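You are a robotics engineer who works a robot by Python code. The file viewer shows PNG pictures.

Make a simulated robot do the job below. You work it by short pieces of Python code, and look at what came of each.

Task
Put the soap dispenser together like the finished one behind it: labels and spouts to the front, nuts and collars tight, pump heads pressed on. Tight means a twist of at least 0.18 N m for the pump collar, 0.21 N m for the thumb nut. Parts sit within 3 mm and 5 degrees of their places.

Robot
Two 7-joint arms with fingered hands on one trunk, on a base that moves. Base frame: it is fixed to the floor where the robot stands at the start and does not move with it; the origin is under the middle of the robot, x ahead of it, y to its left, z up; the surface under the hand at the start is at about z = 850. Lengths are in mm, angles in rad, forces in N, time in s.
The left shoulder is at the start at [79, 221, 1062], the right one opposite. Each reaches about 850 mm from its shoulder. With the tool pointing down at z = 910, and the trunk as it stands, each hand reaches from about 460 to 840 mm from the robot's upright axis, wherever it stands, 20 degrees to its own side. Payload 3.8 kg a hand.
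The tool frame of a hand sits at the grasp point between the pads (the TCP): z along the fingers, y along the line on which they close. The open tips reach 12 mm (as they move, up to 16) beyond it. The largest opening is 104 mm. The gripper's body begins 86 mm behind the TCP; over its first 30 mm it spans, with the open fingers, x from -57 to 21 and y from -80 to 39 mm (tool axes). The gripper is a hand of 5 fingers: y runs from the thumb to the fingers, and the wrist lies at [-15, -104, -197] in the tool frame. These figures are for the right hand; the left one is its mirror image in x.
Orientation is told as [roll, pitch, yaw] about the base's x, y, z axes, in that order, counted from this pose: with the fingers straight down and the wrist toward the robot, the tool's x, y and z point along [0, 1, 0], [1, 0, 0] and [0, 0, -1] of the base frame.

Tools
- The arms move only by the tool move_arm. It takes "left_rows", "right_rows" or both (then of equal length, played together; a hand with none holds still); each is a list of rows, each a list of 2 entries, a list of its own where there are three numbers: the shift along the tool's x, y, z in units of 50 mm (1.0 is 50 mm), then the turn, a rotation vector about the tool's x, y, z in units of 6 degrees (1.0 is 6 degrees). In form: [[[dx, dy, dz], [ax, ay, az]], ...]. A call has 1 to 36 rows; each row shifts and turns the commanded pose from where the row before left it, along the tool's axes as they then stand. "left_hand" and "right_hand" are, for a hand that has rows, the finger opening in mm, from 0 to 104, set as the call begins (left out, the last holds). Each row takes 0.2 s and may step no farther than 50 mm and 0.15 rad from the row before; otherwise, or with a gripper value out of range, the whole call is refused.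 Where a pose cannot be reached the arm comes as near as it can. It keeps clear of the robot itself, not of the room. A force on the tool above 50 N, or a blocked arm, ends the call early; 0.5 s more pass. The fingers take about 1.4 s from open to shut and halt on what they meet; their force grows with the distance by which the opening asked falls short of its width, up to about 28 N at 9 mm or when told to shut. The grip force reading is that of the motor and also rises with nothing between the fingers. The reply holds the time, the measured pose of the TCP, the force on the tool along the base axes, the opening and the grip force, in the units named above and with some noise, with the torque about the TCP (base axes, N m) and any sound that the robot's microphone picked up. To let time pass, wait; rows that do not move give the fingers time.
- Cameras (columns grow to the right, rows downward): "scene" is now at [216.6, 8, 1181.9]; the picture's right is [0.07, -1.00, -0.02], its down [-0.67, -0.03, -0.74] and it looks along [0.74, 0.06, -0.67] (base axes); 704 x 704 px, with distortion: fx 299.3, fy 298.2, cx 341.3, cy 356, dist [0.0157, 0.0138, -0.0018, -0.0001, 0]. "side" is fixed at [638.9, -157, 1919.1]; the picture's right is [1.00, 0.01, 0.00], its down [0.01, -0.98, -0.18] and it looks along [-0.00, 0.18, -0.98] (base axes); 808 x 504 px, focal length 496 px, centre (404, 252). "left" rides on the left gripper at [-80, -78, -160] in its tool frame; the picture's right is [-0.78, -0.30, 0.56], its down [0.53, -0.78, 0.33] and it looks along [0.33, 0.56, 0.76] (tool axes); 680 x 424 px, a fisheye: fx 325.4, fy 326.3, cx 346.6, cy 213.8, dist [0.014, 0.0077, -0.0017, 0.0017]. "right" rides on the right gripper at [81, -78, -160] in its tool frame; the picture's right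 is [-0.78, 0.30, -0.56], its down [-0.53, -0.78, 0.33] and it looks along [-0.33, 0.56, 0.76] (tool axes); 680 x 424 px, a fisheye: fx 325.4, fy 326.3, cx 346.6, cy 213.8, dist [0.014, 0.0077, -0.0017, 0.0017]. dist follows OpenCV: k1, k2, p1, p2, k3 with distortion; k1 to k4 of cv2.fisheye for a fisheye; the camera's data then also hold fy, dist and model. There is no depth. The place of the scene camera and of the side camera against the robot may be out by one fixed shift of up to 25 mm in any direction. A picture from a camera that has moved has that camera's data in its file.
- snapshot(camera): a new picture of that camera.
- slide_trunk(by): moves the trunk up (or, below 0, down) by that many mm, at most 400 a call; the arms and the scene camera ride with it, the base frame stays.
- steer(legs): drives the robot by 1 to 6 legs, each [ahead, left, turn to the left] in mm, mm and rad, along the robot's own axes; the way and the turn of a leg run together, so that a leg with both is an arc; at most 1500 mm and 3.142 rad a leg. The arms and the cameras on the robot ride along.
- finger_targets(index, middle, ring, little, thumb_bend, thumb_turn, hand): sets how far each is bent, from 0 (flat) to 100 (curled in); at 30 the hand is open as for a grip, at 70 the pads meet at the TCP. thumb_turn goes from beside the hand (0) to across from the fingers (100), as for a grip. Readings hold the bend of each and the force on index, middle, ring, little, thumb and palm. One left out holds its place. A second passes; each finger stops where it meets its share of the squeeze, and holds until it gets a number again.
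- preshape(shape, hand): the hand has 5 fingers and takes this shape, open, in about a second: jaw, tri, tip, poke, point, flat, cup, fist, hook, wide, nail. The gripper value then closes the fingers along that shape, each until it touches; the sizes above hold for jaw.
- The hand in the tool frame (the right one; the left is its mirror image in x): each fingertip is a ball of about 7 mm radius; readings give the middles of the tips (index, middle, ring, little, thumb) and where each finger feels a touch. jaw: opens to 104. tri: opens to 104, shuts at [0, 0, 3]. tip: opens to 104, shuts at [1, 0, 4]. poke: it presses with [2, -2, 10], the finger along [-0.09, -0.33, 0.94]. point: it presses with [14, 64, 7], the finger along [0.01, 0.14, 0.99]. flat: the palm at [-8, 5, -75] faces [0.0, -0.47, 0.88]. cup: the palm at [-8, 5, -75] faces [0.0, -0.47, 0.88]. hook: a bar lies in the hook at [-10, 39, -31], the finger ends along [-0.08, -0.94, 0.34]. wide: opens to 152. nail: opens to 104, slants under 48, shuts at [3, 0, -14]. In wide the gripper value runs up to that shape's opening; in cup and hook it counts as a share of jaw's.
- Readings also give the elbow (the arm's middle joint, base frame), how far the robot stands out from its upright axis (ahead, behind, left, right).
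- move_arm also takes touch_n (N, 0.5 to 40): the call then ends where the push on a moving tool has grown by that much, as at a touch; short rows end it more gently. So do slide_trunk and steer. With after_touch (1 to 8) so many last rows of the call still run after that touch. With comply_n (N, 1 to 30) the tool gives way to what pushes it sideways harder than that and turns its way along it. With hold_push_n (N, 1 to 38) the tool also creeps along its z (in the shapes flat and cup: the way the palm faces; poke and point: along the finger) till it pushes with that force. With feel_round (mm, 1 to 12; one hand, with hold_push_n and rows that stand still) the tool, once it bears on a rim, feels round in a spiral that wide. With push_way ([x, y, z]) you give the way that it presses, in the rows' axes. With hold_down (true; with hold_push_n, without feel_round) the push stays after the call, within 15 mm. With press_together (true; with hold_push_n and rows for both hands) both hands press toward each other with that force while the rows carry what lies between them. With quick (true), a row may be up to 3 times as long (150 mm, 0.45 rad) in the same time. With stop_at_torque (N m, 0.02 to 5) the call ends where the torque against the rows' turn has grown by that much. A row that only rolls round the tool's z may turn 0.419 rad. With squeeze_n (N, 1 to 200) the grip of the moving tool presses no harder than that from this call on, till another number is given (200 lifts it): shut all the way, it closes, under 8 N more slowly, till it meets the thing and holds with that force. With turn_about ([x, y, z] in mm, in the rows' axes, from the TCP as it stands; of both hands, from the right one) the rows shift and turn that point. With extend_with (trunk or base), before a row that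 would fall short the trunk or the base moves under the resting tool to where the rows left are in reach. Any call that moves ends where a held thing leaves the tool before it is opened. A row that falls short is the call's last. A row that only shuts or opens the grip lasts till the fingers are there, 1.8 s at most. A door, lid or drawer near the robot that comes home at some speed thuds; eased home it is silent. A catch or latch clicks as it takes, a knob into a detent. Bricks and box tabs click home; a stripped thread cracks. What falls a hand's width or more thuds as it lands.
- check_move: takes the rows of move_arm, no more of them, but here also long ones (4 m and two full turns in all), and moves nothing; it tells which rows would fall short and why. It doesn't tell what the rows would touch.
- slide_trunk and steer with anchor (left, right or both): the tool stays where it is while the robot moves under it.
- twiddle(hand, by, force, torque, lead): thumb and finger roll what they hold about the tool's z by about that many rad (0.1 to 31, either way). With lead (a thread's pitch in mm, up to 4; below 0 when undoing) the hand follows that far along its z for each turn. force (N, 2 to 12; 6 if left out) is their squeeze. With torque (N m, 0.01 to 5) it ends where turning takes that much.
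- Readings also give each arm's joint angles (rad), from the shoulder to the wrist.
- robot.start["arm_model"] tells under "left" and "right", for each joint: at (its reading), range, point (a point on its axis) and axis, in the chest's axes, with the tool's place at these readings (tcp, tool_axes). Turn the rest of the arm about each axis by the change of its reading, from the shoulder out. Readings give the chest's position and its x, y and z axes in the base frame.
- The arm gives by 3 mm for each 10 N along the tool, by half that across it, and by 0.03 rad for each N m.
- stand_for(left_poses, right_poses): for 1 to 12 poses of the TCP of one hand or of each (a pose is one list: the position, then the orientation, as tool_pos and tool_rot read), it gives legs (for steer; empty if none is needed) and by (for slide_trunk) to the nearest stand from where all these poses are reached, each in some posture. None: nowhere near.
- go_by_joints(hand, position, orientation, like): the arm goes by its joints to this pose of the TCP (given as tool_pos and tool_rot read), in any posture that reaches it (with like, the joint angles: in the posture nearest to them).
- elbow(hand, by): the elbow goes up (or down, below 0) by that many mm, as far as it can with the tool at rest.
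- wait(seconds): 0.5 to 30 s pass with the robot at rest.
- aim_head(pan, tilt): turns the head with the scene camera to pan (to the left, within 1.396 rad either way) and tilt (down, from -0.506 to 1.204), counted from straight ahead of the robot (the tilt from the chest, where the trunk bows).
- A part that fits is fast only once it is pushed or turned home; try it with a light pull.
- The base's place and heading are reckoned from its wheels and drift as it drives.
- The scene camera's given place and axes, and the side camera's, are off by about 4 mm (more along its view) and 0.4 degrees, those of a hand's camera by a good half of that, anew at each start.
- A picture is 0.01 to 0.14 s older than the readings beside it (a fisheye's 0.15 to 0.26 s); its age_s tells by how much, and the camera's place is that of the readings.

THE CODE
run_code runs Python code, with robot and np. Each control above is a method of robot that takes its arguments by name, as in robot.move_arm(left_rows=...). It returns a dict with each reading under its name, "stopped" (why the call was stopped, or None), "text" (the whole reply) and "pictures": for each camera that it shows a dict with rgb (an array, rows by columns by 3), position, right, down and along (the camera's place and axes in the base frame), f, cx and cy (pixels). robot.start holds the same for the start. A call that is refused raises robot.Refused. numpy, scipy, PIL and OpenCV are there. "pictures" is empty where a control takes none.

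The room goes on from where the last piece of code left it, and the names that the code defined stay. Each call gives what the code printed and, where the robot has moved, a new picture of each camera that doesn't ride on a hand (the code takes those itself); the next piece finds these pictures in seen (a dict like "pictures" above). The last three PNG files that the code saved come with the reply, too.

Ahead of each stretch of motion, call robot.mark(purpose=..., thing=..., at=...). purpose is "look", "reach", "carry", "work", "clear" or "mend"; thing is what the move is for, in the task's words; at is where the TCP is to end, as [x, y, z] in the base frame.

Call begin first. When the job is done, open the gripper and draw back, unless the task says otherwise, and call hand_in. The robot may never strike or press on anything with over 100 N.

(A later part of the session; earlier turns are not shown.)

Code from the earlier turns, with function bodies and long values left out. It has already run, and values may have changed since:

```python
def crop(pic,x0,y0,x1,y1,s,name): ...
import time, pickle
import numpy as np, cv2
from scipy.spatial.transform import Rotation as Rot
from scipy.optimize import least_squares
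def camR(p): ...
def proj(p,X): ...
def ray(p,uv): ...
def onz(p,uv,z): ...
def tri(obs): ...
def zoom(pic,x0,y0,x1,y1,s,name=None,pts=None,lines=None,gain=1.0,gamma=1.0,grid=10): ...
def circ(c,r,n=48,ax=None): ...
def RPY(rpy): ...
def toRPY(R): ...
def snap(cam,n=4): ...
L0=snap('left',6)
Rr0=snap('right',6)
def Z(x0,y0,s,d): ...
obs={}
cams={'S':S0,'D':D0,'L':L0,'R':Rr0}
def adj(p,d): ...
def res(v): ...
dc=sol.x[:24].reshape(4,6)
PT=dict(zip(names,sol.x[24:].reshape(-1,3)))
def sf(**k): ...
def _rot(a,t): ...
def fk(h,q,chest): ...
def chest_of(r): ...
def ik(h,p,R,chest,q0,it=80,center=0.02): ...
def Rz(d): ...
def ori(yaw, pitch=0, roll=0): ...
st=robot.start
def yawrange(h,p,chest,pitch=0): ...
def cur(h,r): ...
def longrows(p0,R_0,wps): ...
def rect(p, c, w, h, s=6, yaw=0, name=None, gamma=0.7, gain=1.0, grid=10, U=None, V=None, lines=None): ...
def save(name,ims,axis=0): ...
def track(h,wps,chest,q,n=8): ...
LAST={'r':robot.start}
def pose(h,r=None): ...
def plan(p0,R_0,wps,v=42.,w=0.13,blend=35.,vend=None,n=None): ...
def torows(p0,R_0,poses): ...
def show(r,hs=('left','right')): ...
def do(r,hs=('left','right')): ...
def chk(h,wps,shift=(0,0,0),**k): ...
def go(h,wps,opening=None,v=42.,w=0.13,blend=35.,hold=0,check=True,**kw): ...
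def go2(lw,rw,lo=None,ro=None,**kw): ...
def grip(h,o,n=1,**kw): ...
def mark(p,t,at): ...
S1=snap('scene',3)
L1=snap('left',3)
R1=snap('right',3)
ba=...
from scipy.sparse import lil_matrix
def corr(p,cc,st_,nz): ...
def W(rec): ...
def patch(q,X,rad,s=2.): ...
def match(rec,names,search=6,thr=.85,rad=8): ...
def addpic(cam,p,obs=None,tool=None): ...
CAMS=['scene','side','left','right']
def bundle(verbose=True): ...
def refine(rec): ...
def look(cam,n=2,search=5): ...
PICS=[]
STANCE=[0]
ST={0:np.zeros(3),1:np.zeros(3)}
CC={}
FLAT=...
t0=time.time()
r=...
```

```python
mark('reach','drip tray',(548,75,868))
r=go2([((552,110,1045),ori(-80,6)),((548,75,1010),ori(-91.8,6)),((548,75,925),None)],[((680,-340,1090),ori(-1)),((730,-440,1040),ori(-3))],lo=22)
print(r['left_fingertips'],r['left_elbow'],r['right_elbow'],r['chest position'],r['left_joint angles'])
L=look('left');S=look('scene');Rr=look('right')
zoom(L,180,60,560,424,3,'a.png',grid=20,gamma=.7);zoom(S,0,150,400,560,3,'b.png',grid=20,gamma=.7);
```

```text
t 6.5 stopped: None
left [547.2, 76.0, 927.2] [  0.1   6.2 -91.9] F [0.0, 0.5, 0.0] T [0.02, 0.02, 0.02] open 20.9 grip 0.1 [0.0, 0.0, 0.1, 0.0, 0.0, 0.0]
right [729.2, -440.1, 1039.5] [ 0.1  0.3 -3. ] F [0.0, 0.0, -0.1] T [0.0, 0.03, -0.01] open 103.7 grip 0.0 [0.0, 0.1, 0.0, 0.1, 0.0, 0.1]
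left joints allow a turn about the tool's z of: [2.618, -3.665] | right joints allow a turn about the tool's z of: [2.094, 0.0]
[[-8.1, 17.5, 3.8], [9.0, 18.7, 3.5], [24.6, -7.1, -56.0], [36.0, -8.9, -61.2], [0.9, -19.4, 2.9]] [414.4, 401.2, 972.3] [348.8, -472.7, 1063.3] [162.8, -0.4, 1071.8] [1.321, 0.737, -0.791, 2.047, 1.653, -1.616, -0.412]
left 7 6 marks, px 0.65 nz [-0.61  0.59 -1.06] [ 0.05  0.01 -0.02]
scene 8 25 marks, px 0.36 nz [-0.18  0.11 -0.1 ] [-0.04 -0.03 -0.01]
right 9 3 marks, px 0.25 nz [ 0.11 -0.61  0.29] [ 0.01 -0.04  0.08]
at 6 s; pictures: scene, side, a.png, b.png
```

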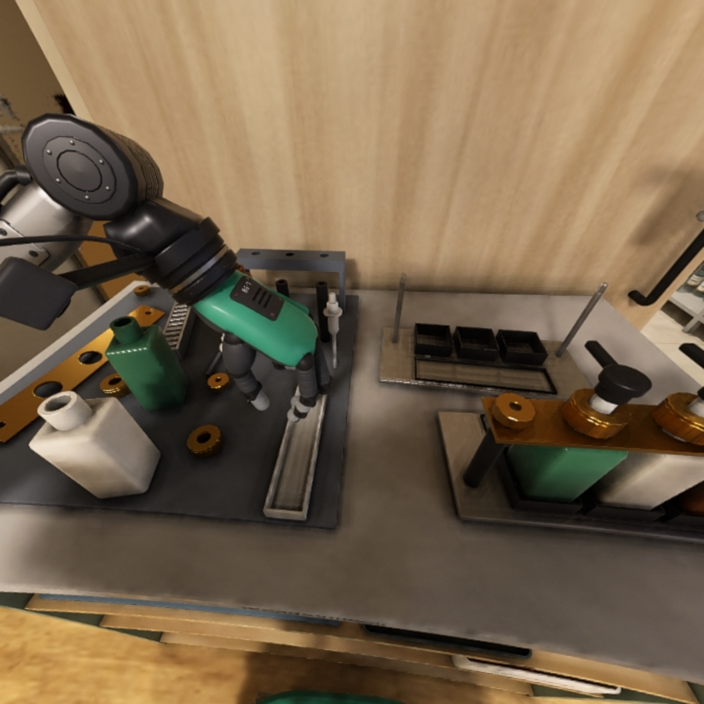

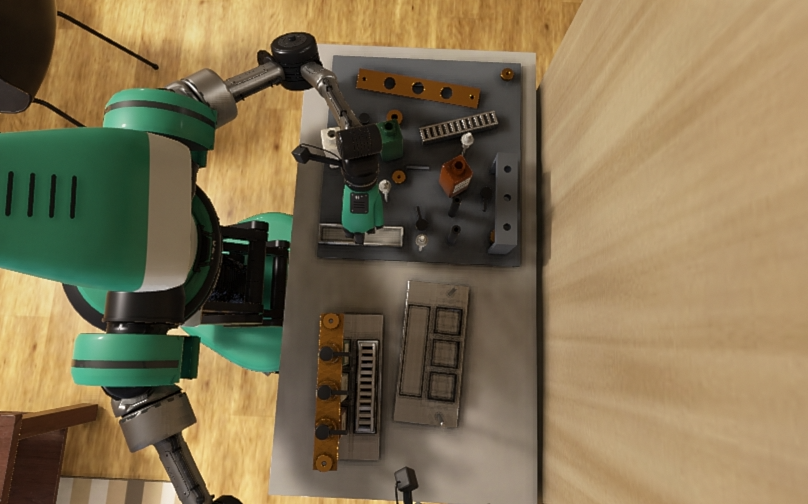

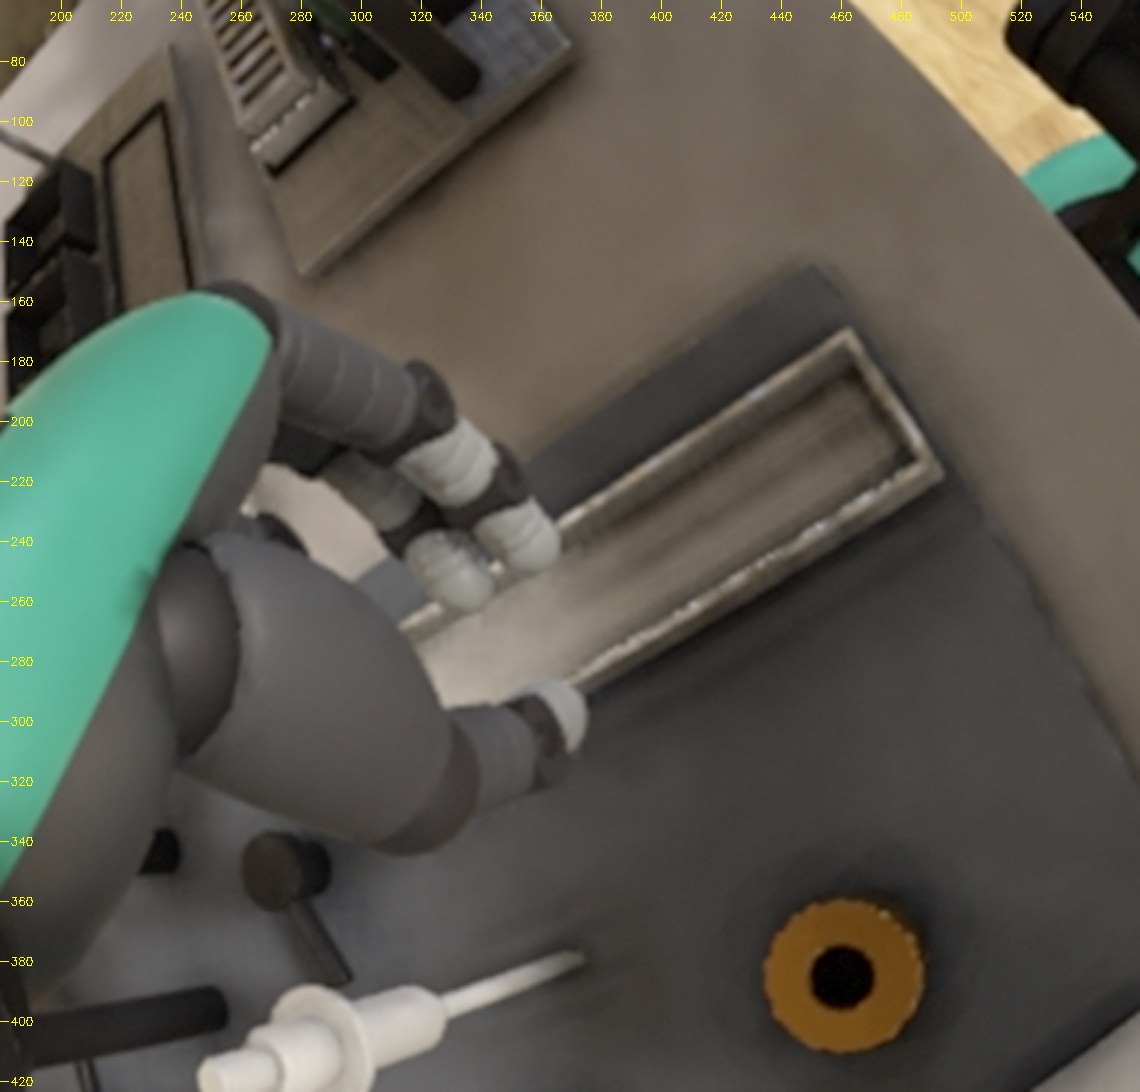

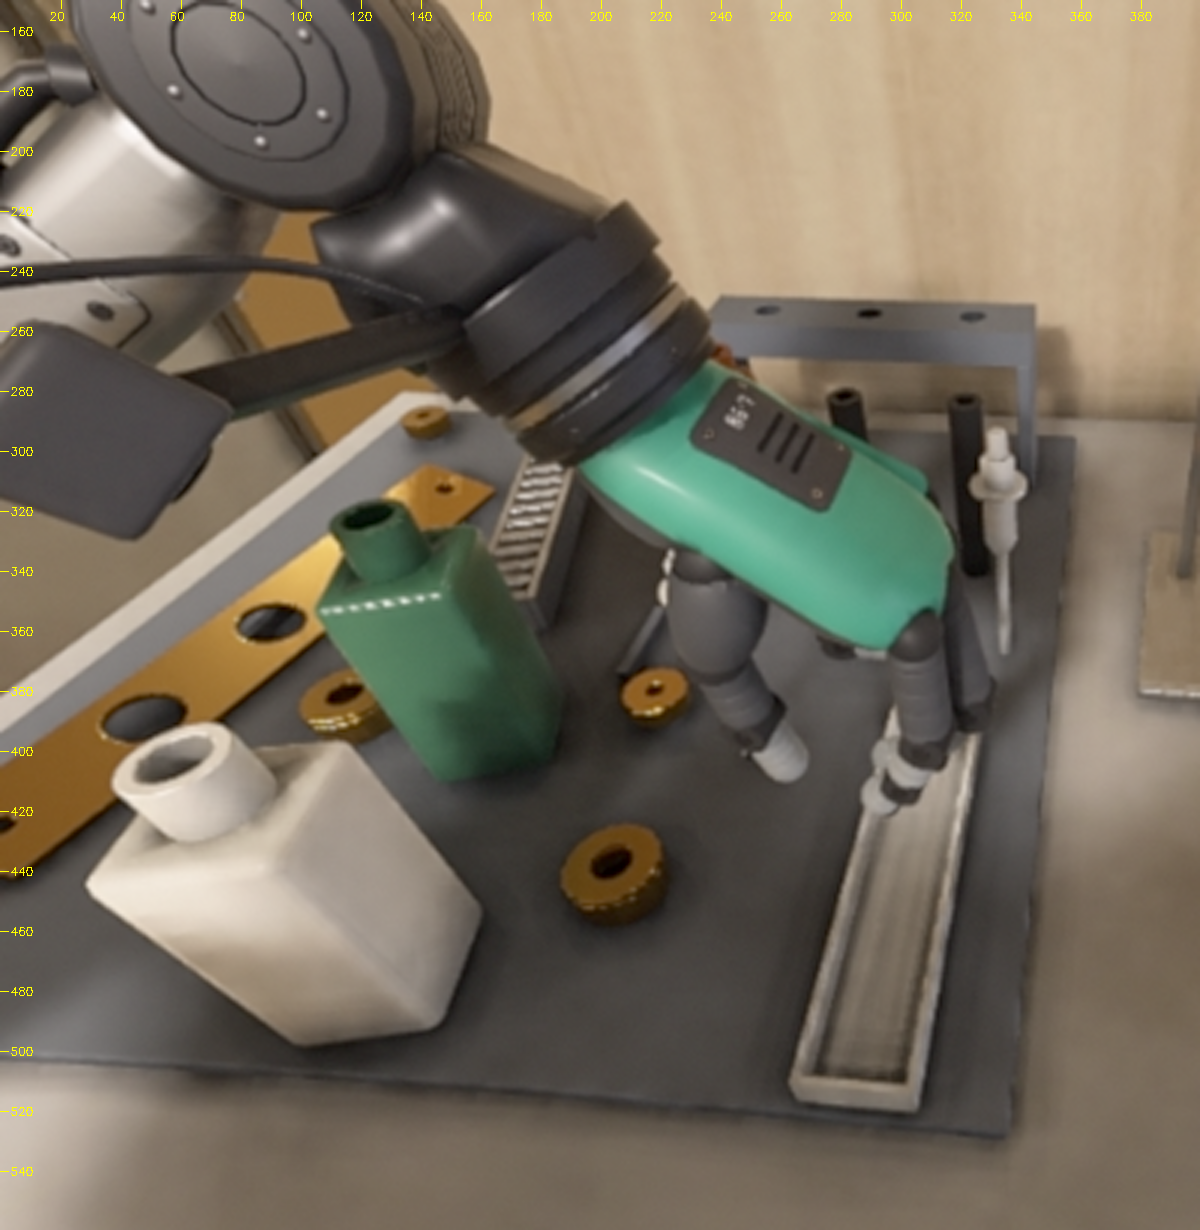

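```python
col='''
def handsph(h,tips=None):
    """spheres (tool frame) that bound the hand, wrist and camera"""
    m=1 if h=='right' else -1;Wr=np.array([-15.*m,-104,-197]);a=np.array([0,.602,.798]);o=[]
    o.append((Wr,46))
    for s in (25,45,65,85): o.append((Wr+s*a,37))
    for s in (105,130,155):
        for x,rr in((4,19),(-17,22),(-39,19)): o.append((np.array([x*m,0,0])+[0,Wr[1],Wr[2]]+s*a+[0,8*(s-105)/50,-6*(s-105)/50],rr))
    for x in(8,-10,-27,-43): o.append((np.array([x*m,25,-76.]),15))
    o.append((np.array([0,-42.,-88]),20));o.append((np.array([0,-44.,-65]),20))
    cam=np.array([81.*m,-78,-160]);al=np.array([-.33*m,.56,.76]);o.append((cam-14*al,25))
    for s in(.35,.6): o.append((cam-14*al+(Wr+55*a-cam+14*al)*s,10))
    if tips is not None:
        tips=np.array(tips,float)
        for i,x in enumerate((8,-10,-27,-43)):
            k=np.array([x*m,25,-76.]);d=tips[i]-k;n=np.cross(d,[1,0,0]);n=n/np.linalg.norm(n);n=n if n@[0,1,.5]>0 else -n
            bul=np.sqrt(max(90**2-d@d,0))*.42
            for s in(.25,.5,.75): o.append((k+d*s+n*bul*4*s*(1-s),10 if s<.7 else 9))
            o.append((tips[i],7))
        k=np.array([0,-44.,-65])
        for s,rr in((.35,14),(.7,10),(1,7)): o.append((k+(tips[4]-k)*s+[0,-6*4*s*(1-s),0],rr))
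    return np.array([c for c,_ in o]),np.array([r for _,r in o],float)
def bodysph(h,p,R,elb=None,tips=None):
    c,r=handsph(h,tips);c=c@R.T+p
    if elb is not None:
        e=np.array(elb,float);s=np.linspace(0,1,9)[:-1];c=np.r_[c,e+(c[0]-e)*s[:,None]];r=np.r_[r,[58,42,32,32,32,34,38,40]]
    return c,r
def drawsph(q,c,r):
    Ls=[]
    for x,rr in zip(c,r):
        d=x-q['position'];d/=np.linalg.norm(d)
        if d@q['along']<.2: continue
        u=np.cross(d,[.1,.2,1]);u/=np.linalg.norm(u);Ls.append(proj(q,circ(x,rr,24,np.array([u,np.cross(d,u),d]).T)))
    return Ls
OB={}
def cyl(x,y,r,z0,z1): return ('c',x,y,r,z0,z1)
def box(x,y,yaw,hx,hy,z0,z1): return ('b',x,y,yaw,hx,hy,z0,z1)
def dist(o,c):
    if o[0]=='c': d=np.stack([np.hypot(c[:,0]-o[1],c[:,1]-o[2])-o[3],np.maximum(o[4]-c[:,2],c[:,2]-o[5])],1)
    else:
        l=(c-[o[1],o[2],0])@Rz(o[3]);d=np.stack([abs(l[:,0])-o[4],abs(l[:,1])-o[5],np.maximum(o[6]-c[:,2],c[:,2]-o[7])],1)
    return np.linalg.norm(np.maximum(d,0),axis=1)+np.minimum(d.max(1),0)
def clear(h,p,R,elb=None,tips=None,skip=(),lim=25):
    c,r=bodysph(h,np.array(p,float),R,elb,tips);out={}
    for n,os_ in OB.items():
        if n in skip: continue
        d=np.min([dist(o,c)-r for o in os_],0)
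        if d.min()<lim: out[n]=(round(float(d.min()),1),int(d.argmin()))
    return out
def pumpob(x,y,z=853): return [cyl(x,y,3,z,z+75),cyl(x,y,7.5,z+72,z+119),cyl(x,y,12.5,z+103,z+107),cyl(x,y,4.5,z+119,z+132)]
def botob(x,y,yaw,z=853): return [box(x,y,yaw,23,23,z,z+107),cyl(x,y,12,z+107,z+129)]
'''
open('col.py','w').write(col);exec(col)
for i in(1,2,3): OB['pump%d'%i]=pumpob(*PT['p%dtop'%i][:2])
OB['white']=botob(*PT['wneck'][:2],10);OB['green']=botob(*PT['gneck'][:2],18);OB['orange']=botob(*PT['oneck'][:2],-57)
OB['slA']=[cyl(*PT['slA'][:2],8,853,961)];OB['slB']=[cyl(*PT['slB'][:2],8,853,961)]
OB['rodL']=[cyl(*PT['rodL'][:2],4,850,982)];OB['rodR']=[cyl(*PT['rodR'][:2],4,850,982)]
OB['rack']=[box(850.5,117,-2,21,92,938,961),box(853.5,205,-2,21,4,850,961),box(847.5,29,-2,21,4,850,961)]
OB['wall']=[box(1025,0,-1.8,100,600,0,2000)]
OB['model']=[box(508,-259,-1,23,141,850,968),box(508,-259,-1,15,141,850,985),box(508,-259,-1,17,84,850,992),box(570,-259,-1,22,92,850,888)]+[cyl(508,y,13,990,1022) for y in(-193,-259,-325)]+[box(530,y,0,22,5,1008,1021) for y in(-194,-260,-326)]
OB['pockets']=[box(731,-192,-5.5,27,94,850,879)]
r=LAST['r'];c,rr=bodysph('left',*pose('left'),r['left_elbow'],r['left_fingertips'])
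D=look('side')
zoom(S,0,100,400,460,3,'a.png',grid=20,gamma=.7,lines=drawsph(S,c,rr));zoom(D,190,10,430,260,4,'b.png',grid=20,gamma=.7,lines=drawsph(D,c,rr))
print(clear('left',(548,75,868),ori(-91.8,6),(414,401,950),r['left_fingertips']))
print(clear('left',(648,-187,873),ori(-5.5,6),(480,190,1080),r['left_fingertips']))
```

```text
{'pump1': (9.2, 4), 'white': (10.4, 46)}
{'model': (11.7, 2), 'pockets': (13.1, 29)}
at 6 s; pictures: a.png, b.png
```

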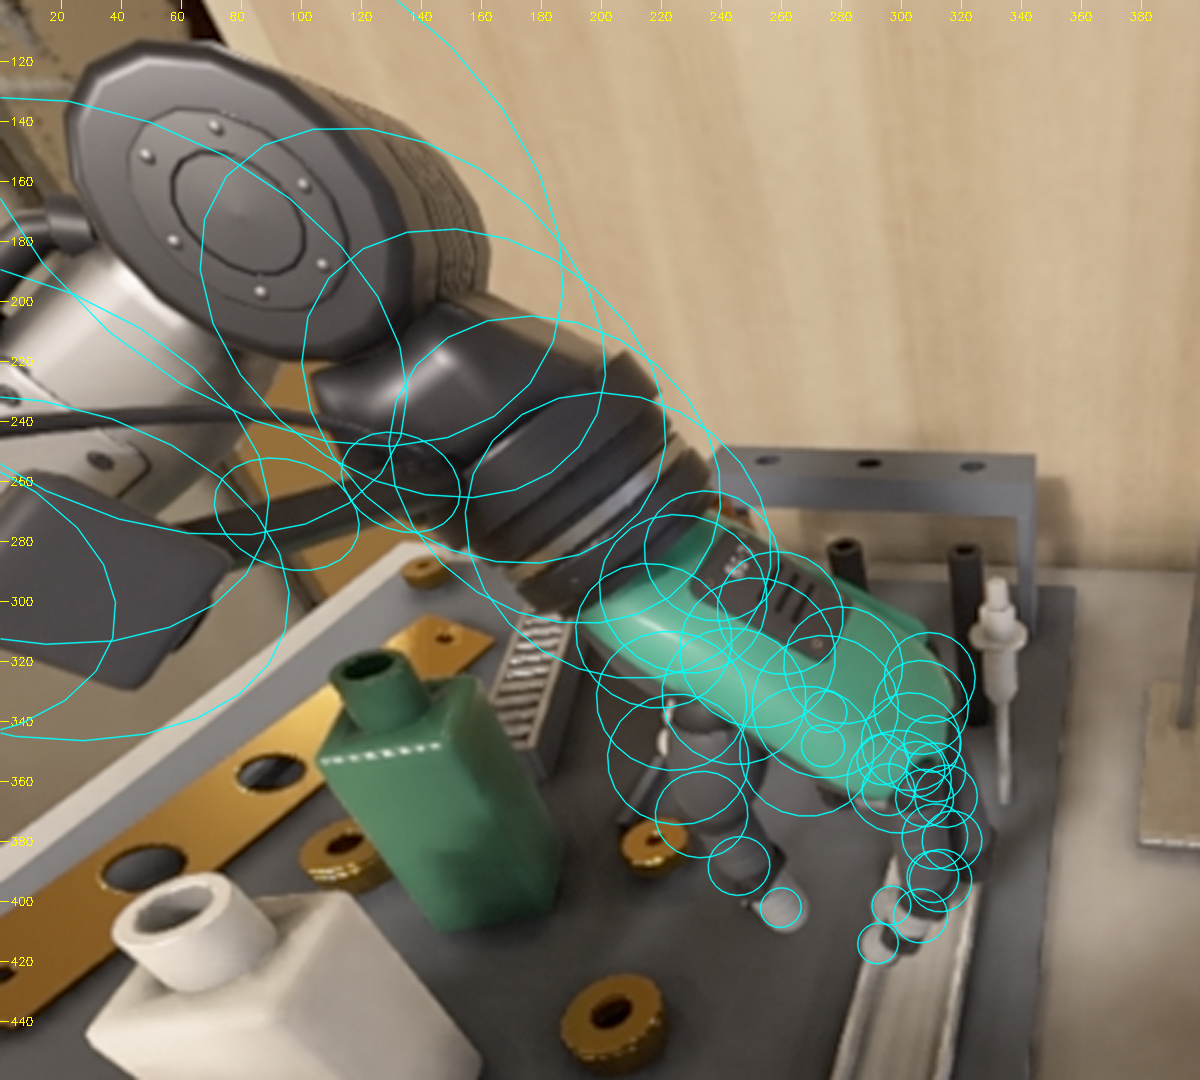

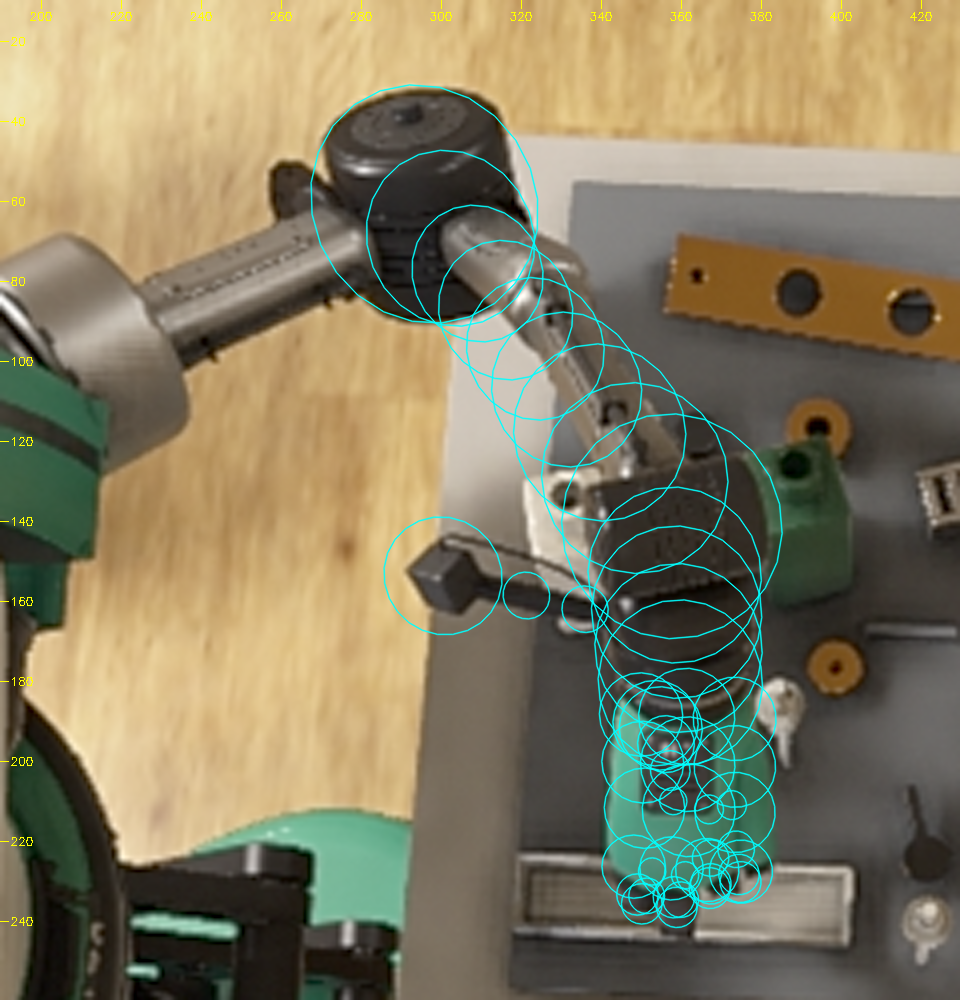

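```python
mark('reach','drip tray',(548.5,75,869))
r=do(robot.elbow(hand='left',by=110),('left',));print(r['left_elbow'],r['left_joint angles'])
print(clear('left',(548.5,75,869),ori(-91.8,5),np.array(r['left_elbow'])-[0,0,40],r['left_fingertips']))
r=go('left',[((548.5,74.8,876),ori(-91.8,5),16)],opening=17);print(r['left_elbow'],r['left_fingertips'])
L=look('left');S=look('scene')
save('a.png',[zoom(L,280,180,460,330,4,grid=20,gamma=.7),zoom(S,240,380,340,500,5,grid=20,gamma=.7)],1)
```

```text
t 8.0 stopped: None
left [546.9, 75.8, 927.3] [  0.1   6.2 -91.8] F [-0.6, -0.9, 0.3] T [0.0, -0.02, 0.02] open 20.9 grip 0.0 [0.0, 0.1, 0.1, 0.0, 0.0, 0.0]
[400.4, 439.3, 1079.3] [1.869, 0.929, -1.417, 2.047, 1.937, -1.25, -0.496]
{'pump1': (7.8, 4)}
t 9.4 stopped: None
left [550.2, 72.6, 874.2] [ -0.2   4.9 -92. ] F [0.3, 0.2, 0.7] T [-0.03, -0.03, 0.01] open 16.9 grip 0.0 [0.5, 0.8, 0.0, 0.0, 0.0, 0.0]
left joints allow a turn about the tool's z of: [2.793, -3.142]
[397.7, 438.6, 1060.6] [[-7.5, 14.2, 4.3], [8.9, 16.0, 4.1], [24.6, -7.1, -56.0], [37.0, -8.3, -61.9], [0.3, -15.4, 3.5]]
left 11 2 marks, px 2.71 nz [-0.02  0.02  0.18] [-0.01  0.    0.  ]
scene 12 23 marks, px 0.33 nz [-0.38 -0.24  0.51] [ 0.02 -0.06 -0.01]
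at 9 s; pictures: scene, side, a.png
```

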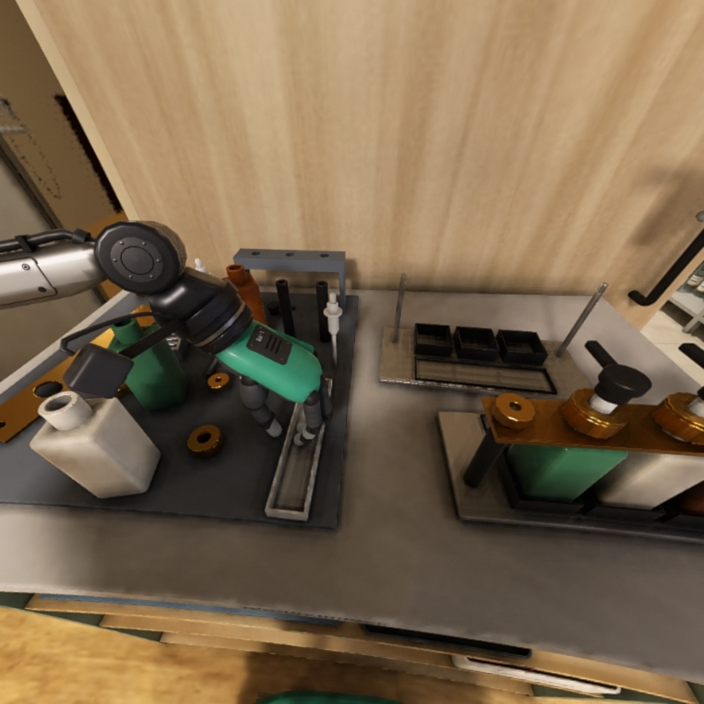

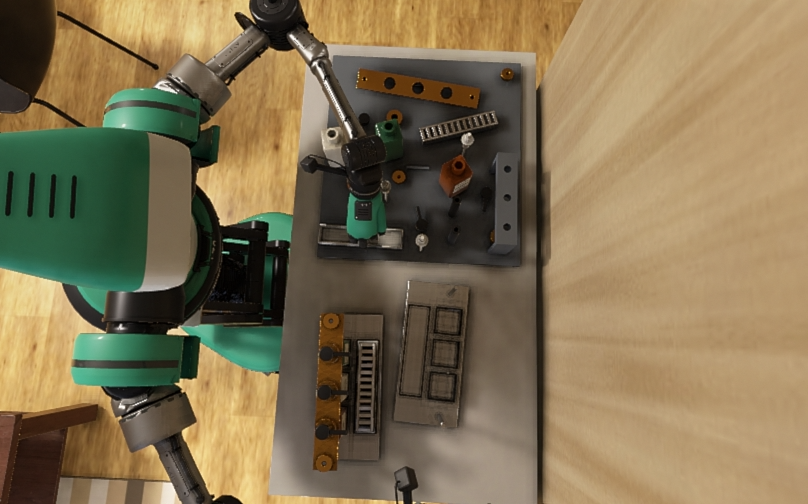

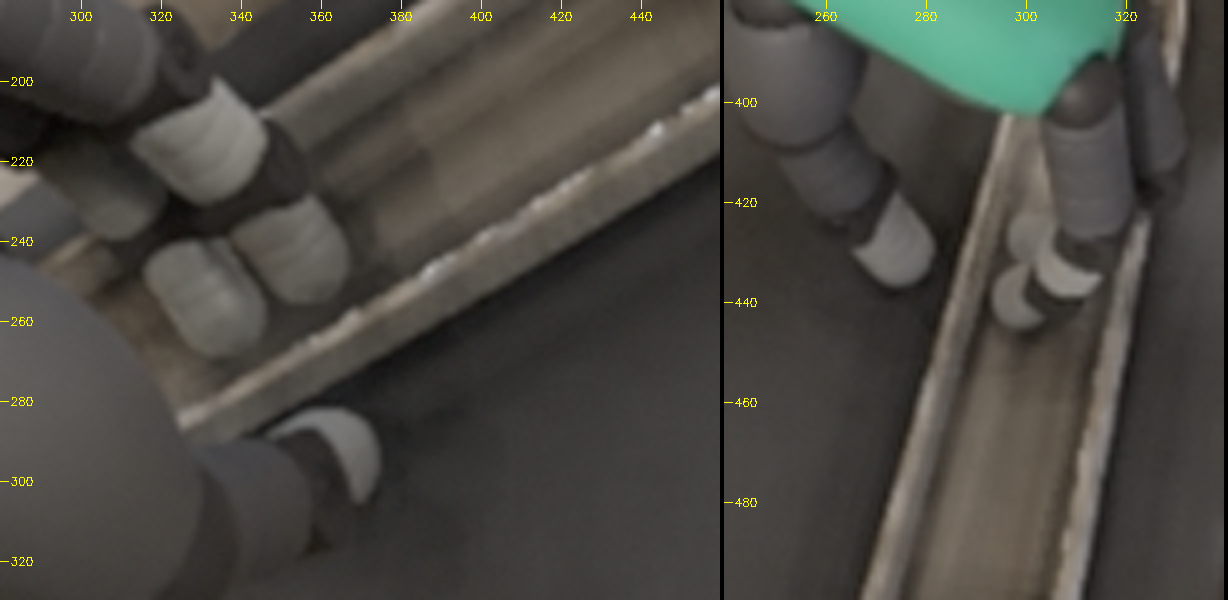

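```python
print(LAST['r']['text'])
p,R=pose('left');tips=np.array(LAST['r']['left_fingertips'])@R.T+p;print(tips)
```

```text
t: 9.4
left_tool_pos: [550.2, 72.6, 874.2]
left_tool_rot: [-0.003, 0.086, -1.605]
left_force: [0.3, 0.2, 0.7]
left_torque: [-0.03, -0.03, 0.01]
left_opening: 16.9
left_grasp_force: 0.0
left_shape: tri
left_bend: [64.0, 63.0, 95.0, 96.0, 64.0, 100.0]
left_finger forces: [0.5, 0.8, 0.0, 0.0, 0.0, 0.0]
left_fingertips: [[-7.5, 14.2, 4.3], [8.9, 16.0, 4.1], [24.6, -7.1, -56.0], [37.0, -8.3, -61.9], [0.3, -15.4, 3.5]]
left_touch: [[-3.9, 17.5, 12.1], [12.6, 13.5, 12.7], -, -, -]
left_joint angles: [1.789, 0.946, -1.489, 2.059, 1.866, -1.143, -0.543]
left_elbow: [397.7, 438.6, 1060.6]
right_tool_pos: [729.1, -440.0, 1039.0]
right_tool_rot: [0.0, 0.005, -0.053]
right_force: [-0.5, -0.3, 0.2]
right_torque: [0.04, 0.0, -0.01]
right_opening: 103.7
right_grasp_force: 0.0
right_shape: jaw
right_bend: [30.0, 30.0, 30.0, 30.0, 30.0, 97.0]
right_finger forces: [0.0, 0.0, 0.0, 0.0, 0.1, 0.1]
right_fingertips: [[6.4, 58.2, 2.8], [-10.9, 59.4, 3.9], [-27.7, 58.8, 0.1], [-42.5, 57.5, -19.1], [-0.4, -59.5, 1.6]]
right_joint angles: [1.682, 1.133, -0.852, 1.408, -1.897, 1.522, -2.927]
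right_elbow: [344.9, -477.9, 1062.7]
left joints allow a turn about the tool's z of: [2.793, -3.142]
trunk travel left (down, up): [-150.0, 306.0]
robot x, y, heading: [119.7, -2.9, 0.0]
stands out: [683.0, 348.0, 506.0, 541.0]
chest position: [163.9, -0.9, 1071.8]
chest axes: [[0.9701, -0.0006, -0.2428], [0.0006, 1.0, 0.0], [0.2428, -0.0002, 0.9701]]
head pan, tilt: [0.07, 0.496]
[[542.22  59.08 868.72]
 [558.55  56.72 868.71]
 [575.03  74.02 930.53]
 [587.47  74.29 936.47]
 [551.02  88.22 872.03]]
at 9 s; pictures: none, as the robot has not moved
```

```python
Lq=corr(L['rec']['p'],CC['left'],np.zeros(3),np.zeros(6))
TC=np.array([550.6,55.6,0]);ux=Rz(-1.8)@[1.,0,0];uy=Rz(-1.8)@[0,1.,0]
a=rect(Lq,TC+uy*20.5+[0,0,865],200,40,6,U=-ux,V=[0,0,1],gamma=.6,grid=5)
b=rect(Lq,TC-uy*17.5+[0,0,865],200,40,6,U=-ux,V=[0,0,1],gamma=.6,grid=5)
c=rect(Lq,TC+[0,0,871],200,70,6,U=-ux,V=-uy,gamma=.6,grid=5)
save('a.png',[a,b,c])
Ls=[]
for t in tips[[0,1,4]]: Ls+=drawsph(Lq,[t],[7])
Ss=[]
for t in tips[[0,1,4]]: Ss+=drawsph(S,[t],[7])
save('b.png',[zoom(Lq,300,210,400,320,6,grid=20,gamma=.6,lines=Ls),zoom(S,255,400,330,470,9,grid=20,gamma=.6,lines=Ss)],1)
```

```text
at 9 s; pictures: a.png, b.png
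```

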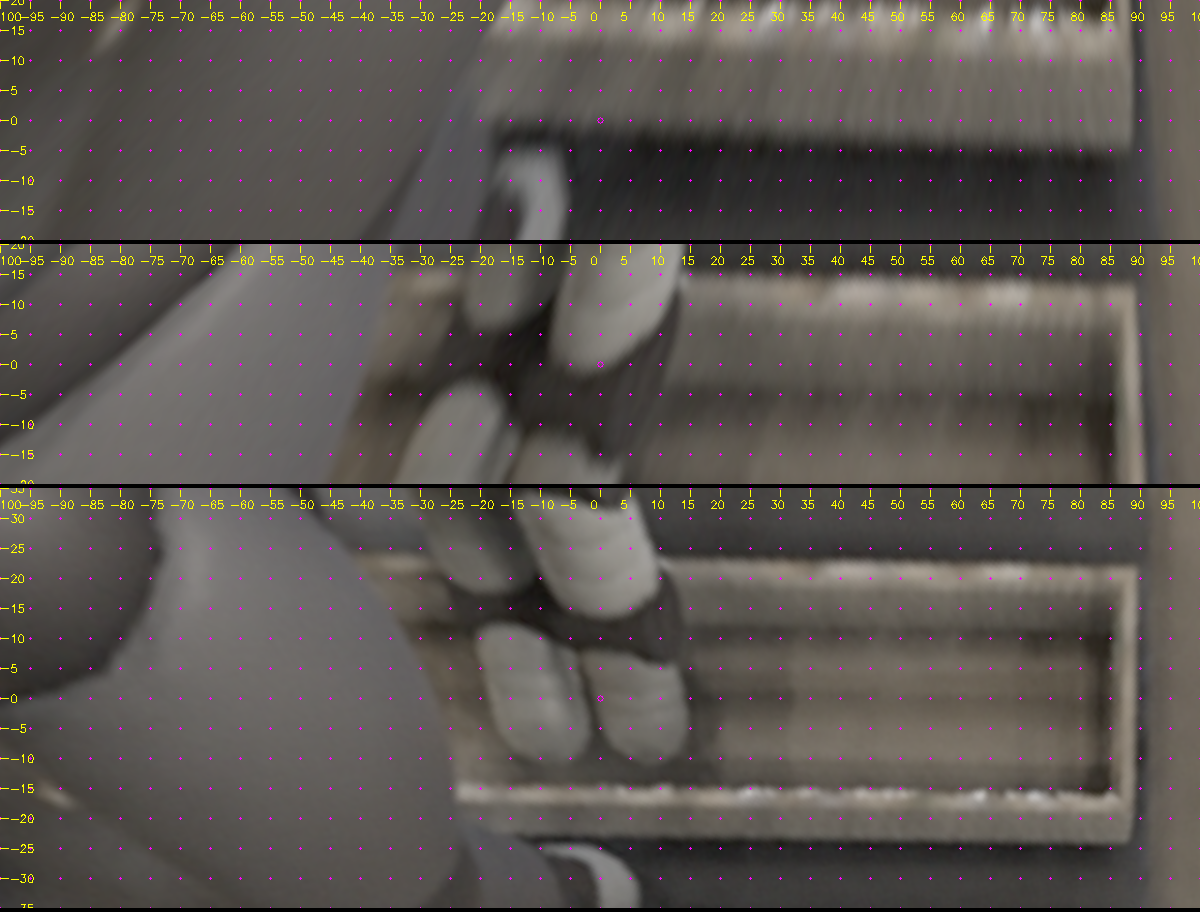

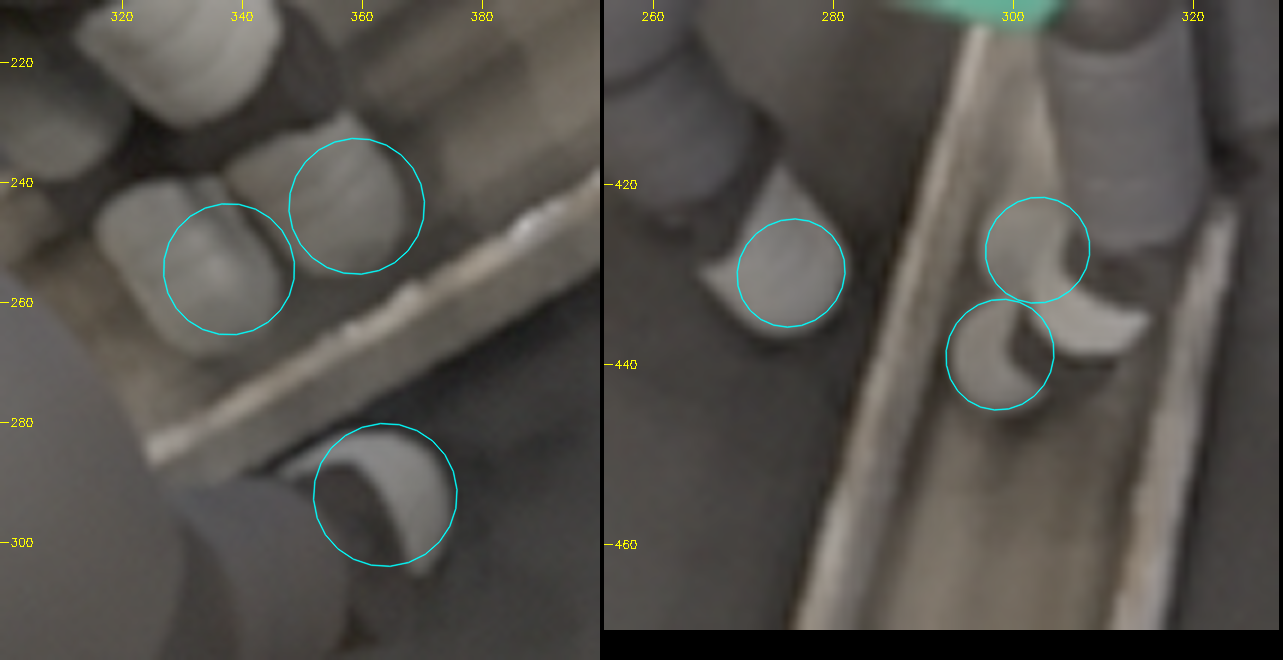

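```python
for i in(7,9,11):
    rec=PICS[i];p,R=rec['tool'];print(i,R.T@(rec['p']['position']-p),R.T@rec['p']['along'],list(rec['obs']))
m=Z(180,60,3,dict(t_nr=(849,327),t_nl=(944,472),col1=(842,977),mat_nr=(815,264),p1tip=(581,958),mb_fl=(303,272),head1=(271,872),sl_fr=(107,159),sl_nr=(162,104)))
PICS[7]['obs'].update(m);PICS[7]['man']=set(m)
zoom(Lq,200,0,680,424,3,'a.png',grid=20,gamma=.6,pts=proj(Lq,[PT[n] for n in('t_nr','t_nl','col1','mat_nr','p1tip','mb_fl','head1','sl_nr','sl_fr')]))
zoom(Rr,0,0,420,424,3,'b.png',grid=20,gamma=.6,pts=proj(Rr,[PT[n] for n in('sl_nr','sl_fr','sl_nl','sl_fl','rodR','rodL','b_nr','b_nl','pk3_fr','pk1_fl')]));
```

```text
7 [ -79.64  -76.53 -158.75] [0.33 0.56 0.76] ['col1', 'mat_nr', 'sl_fr', 'sl_nr', 't_nl', 't_nr']
9 [  80.48  -77.35 -159.05] [-0.33  0.56  0.76] ['mat_fr', 'sl_fr', 'sl_nr']
11 [ -79.21  -77.77 -158.57] [0.34 0.56 0.76] ['mat_nr', 't_nr']
at 9 s; pictures: a.png, b.png
```

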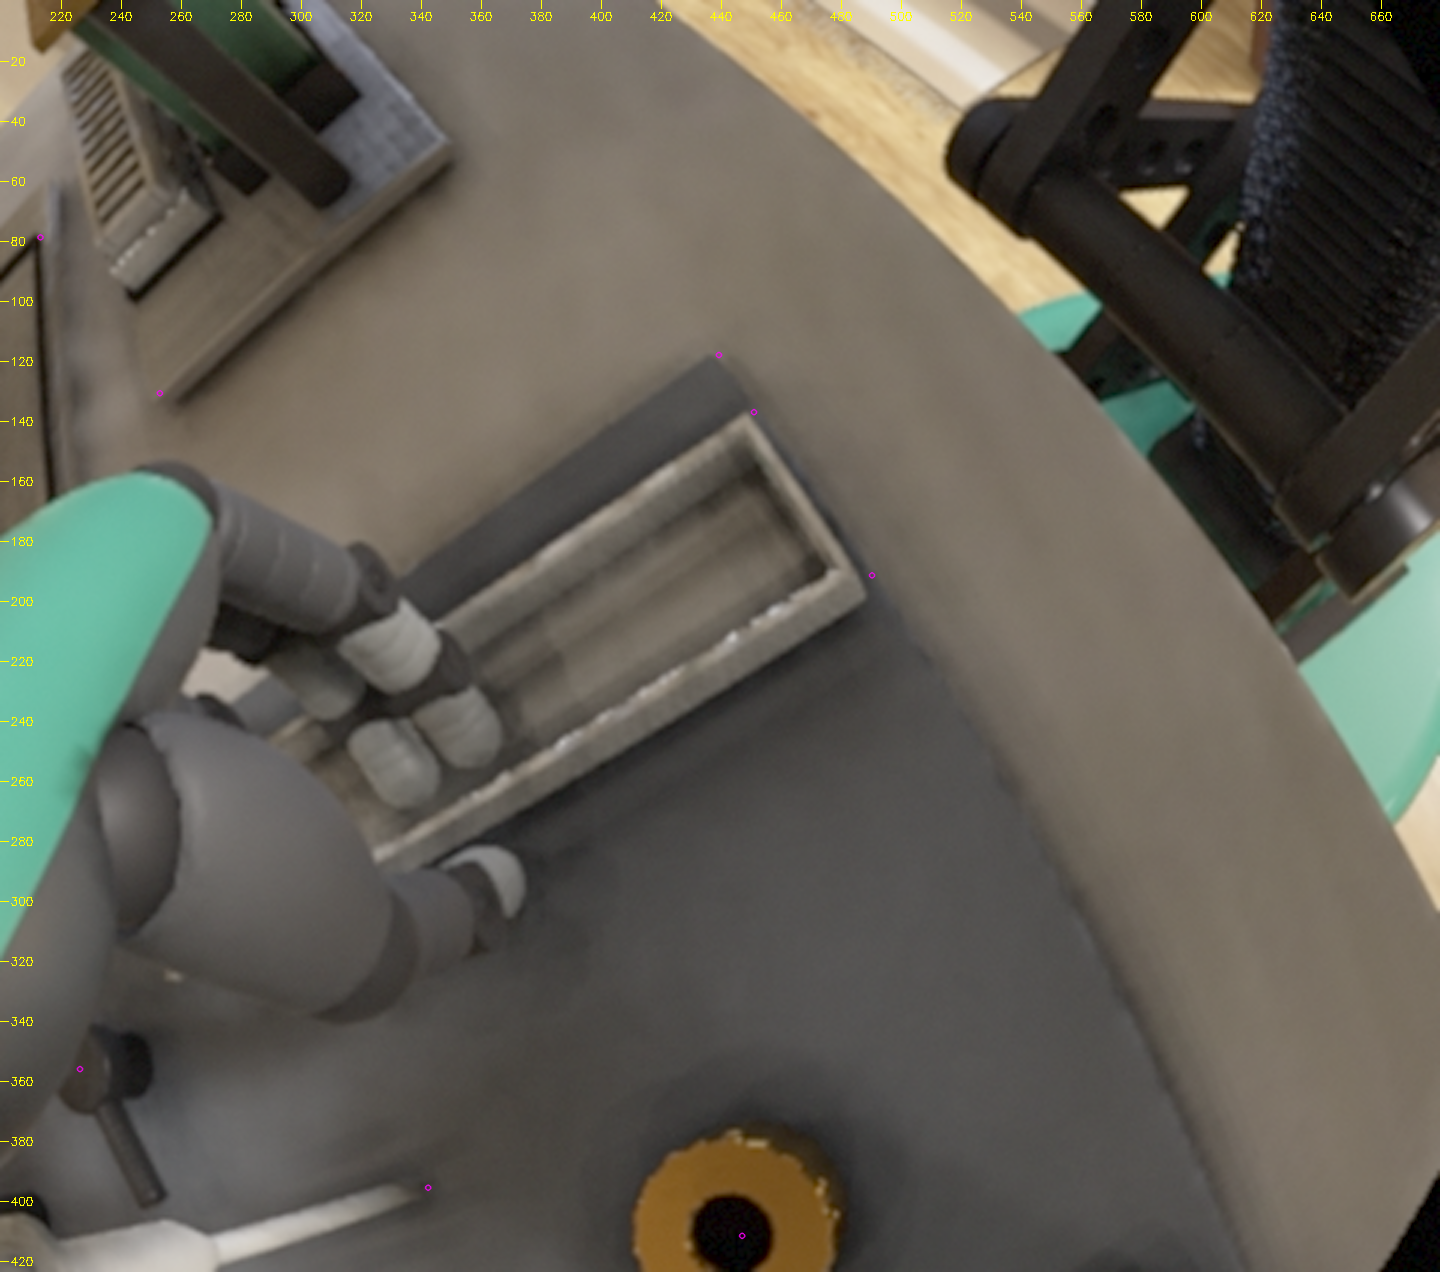

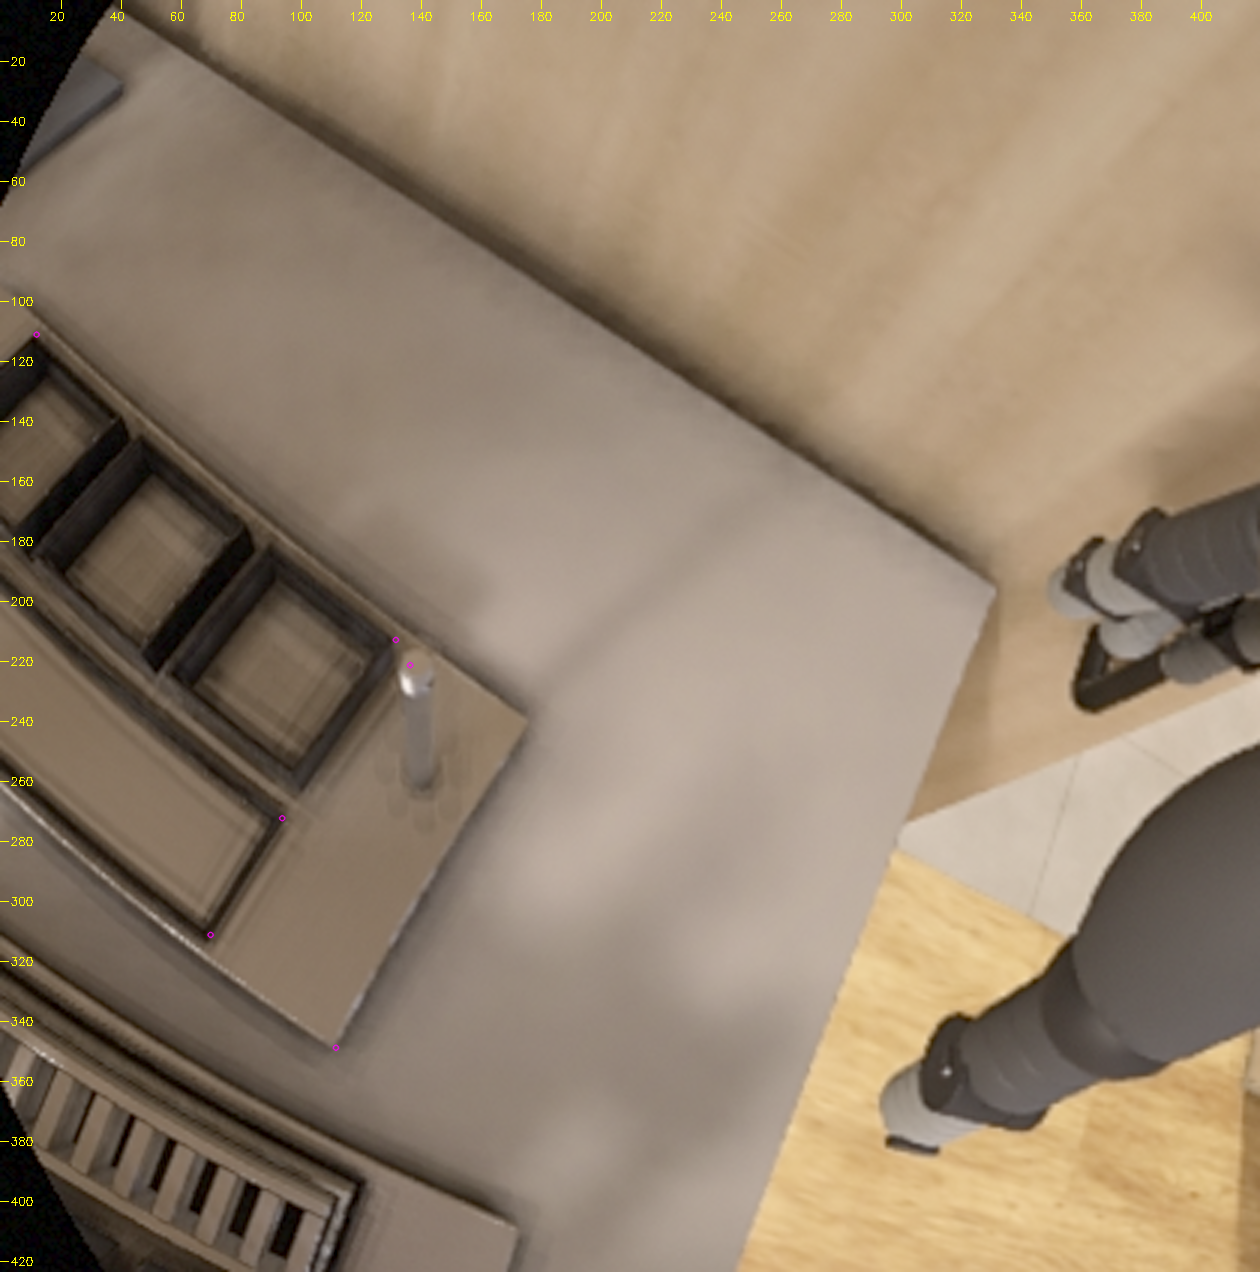

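```python
m=Z(200,0,3,dict(t_nr=(747,415),col1=(732,1234),mat_nr=(714,354),sl_nr=(38,237),head1=(84,1072)))
PICS[11]['obs']=dict(m);PICS[11]['man']=set(m);del PICS[7]['obs']['t_nl'];PICS[7]['man'].discard('t_nl')
m=Z(0,0,3,dict(b_nr=(336,1043),sl_nr=(207,932),sl_fr=(281,818),pk3_fr=(397,643),rodR=(416,668),mat_fr=(123,86)))
PICS[9]['obs']=dict(m);PICS[9]['man']=set(m)
# keep the commanded pose by dead reckoning, and the true pose from the camera's place
mot2='''
CMD={}
MOUNT={'left':[],'right':[]}
def notemount(h,p):
    x,R=pose(h);MOUNT[h].append(np.r_[R.T@(p['position']-x),Rot.from_matrix(R.T@camR(p).T).as_rotvec()])
def tool_from(h,p):
    m=np.mean(MOUNT[h],0);R=camR(p).T@Rot.from_rotvec(m[3:]).as_matrix().T;return np.array(p['position'])-R@m[:3],R
def exact(h):
    p=robot.snapshot(camera=h)['pictures'][h];notemount(h,p);return tool_from(h,p)
def cmd(h):
    if CMD.get(h) is None: CMD[h]=exact(h)
    return CMD[h]
def chk(h,wps,shift=(0,0,0),**k):
    p0,R_0=cmd(h);wps=[(np.array(w[0],float)-shift,)+tuple(w[1:]) for w in wps]
    ps=plan(p0,R_0,wps,**k)
    while len(ps)>36: ps=ps[::-1][::2][::-1]
    r=robot.check_move(**{h+'_rows':torows(p0,R_0,ps)});return r['text'].split(h+' fingertips')[0].replace('\\n',' | ')
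def go(h,wps,opening=None,v=42.,w=0.13,blend=35.,hold=0,check=True,**kw):
    p0,R_0=cmd(h);ps=plan(p0,R_0,wps,v=v,w=w,blend=blend);rows=torows(p0,R_0,ps)+[[[0,0,0],[0,0,0]]]*hold
    if check:
        t=chk(h,wps,v=v,w=w,blend=blend)
        if 'every row is in reach' not in t: raise Exception(t)
    for i in range(0,len(rows),36):
        a={h+'_rows':rows[i:i+36]}
        if opening is not None and i==0: a[h+'_hand']=opening
        r=robot.move_arm(**a,**kw);LAST['r']=r
        if r['stopped']: break
    CMD[h]=ps[-1] if not(r['stopped'] or 'hold_push_n' in kw or 'comply_n' in kw) else None
    show(r,(h,));e=exact(h);print('exact',e[0],np.degrees(toRPY(e[1])),'elbow',r[h+'_elbow']);return r
def go2(lw,rw,lo=None,ro=None,**kw):
    pl,pr=cmd('left'),cmd('right')
    n=max(len(plan(*pl,lw)),len(plan(*pr,rw)));A,B=plan(*pl,lw,n=n),plan(*pr,rw,n=n)
    a=dict(left_rows=torows(*pl,A),right_rows=torows(*pr,B))
    t=robot.check_move(**a)['text']
    if 'every row is in reach' not in t: raise Exception(t)
    if lo is not None: a['left_hand']=lo
    if ro is not None: a['right_hand']=ro
    r=do(robot.move_arm(**a,**kw));CMD['left'],CMD['right']=(None,None) if r['stopped'] else (A[-1],B[-1])
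    for h in('left','right'): e=exact(h);print('exact',e[0],np.degrees(toRPY(e[1])),'elbow',r[h+'_elbow'])
    return r
'''
open('mot2.py','w').write(mot2);exec(mot2)
for h,p,r_ in(('left',L0,st),('right',Rr0,st)):
    x,R=pose(h,r_);MOUNT[h].append(np.r_[R.T@(p['position']-x),Rot.from_matrix(R.T@camR(p).T).as_rotvec()])
for i in(7,9,11):
    rec=PICS[i];x,R=rec['tool'];MOUNT[rec['cam']].append(np.r_[R.T@(rec['p']['position']-x),Rot.from_matrix(R.T@camR(rec['p']).T).as_rotvec()])
print(np.array(MOUNT['left']),np.array(MOUNT['right']))
print(exact('left'))
mark('reach','drip tray',(550,73,874))
r=grip('left',0,squeeze_n=14);print(r['left_fingertips'],r.get('left_touch'))
L=look('left');S=look('scene')
save('a.png',[zoom(L,280,130,500,330,4,grid=20,gamma=.6),zoom(S,240,360,340,530,5,grid=20,gamma=.6)],1)
```

```text
[[ -80.36  -75.7  -157.52   -0.68   -0.67   -2.51]
 [ -79.64  -76.53 -158.75   -0.67   -0.67   -2.51]
 [ -79.21  -77.77 -158.57   -0.68   -0.67   -2.51]] [[  81.5   -76.46 -159.02   -0.67    0.67    2.51]
 [  80.48  -77.35 -159.05   -0.67    0.67    2.51]]
(array([550.69,  73.47, 874.49]), array([[ 1.  , -0.03,  0.  ],
       [-0.03, -1.  ,  0.09],
       [-0.  , -0.09, -1.  ]]))
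t 10.7 stopped: None
left [550.3, 72.7, 874.6] [ -0.3   4.9 -92. ] F [0.8, -0.3, -0.6] T [0.01, 0.0, 0.01] open 0.2 grip 14.0 [2.8, 4.6, 0.0, 0.0, 7.6, 0.0]
left joints allow a turn about the tool's z of: [2.793, -3.142]
[[-8.9, 7.0, 3.7], [7.9, 6.1, 4.2], [24.7, -6.9, -56.4], [37.6, -7.9, -62.9], [-0.6, -7.8, 2.9]] [[-8.7, 2.3, 4.3], [8.8, 0.9, 3.9], None, None, [0.1, -2.0, 2.4]]
left 13 7 marks, px 1.49 nz [-0.72  0.71 -0.71] [ 0.03 -0.01 -0.  ]
scene 14 21 marks, px 0.35 nz [-0.15 -0.7   0.2 ] [0.   0.   0.04]
at 11 s; pictures: scene, side, a.png
```

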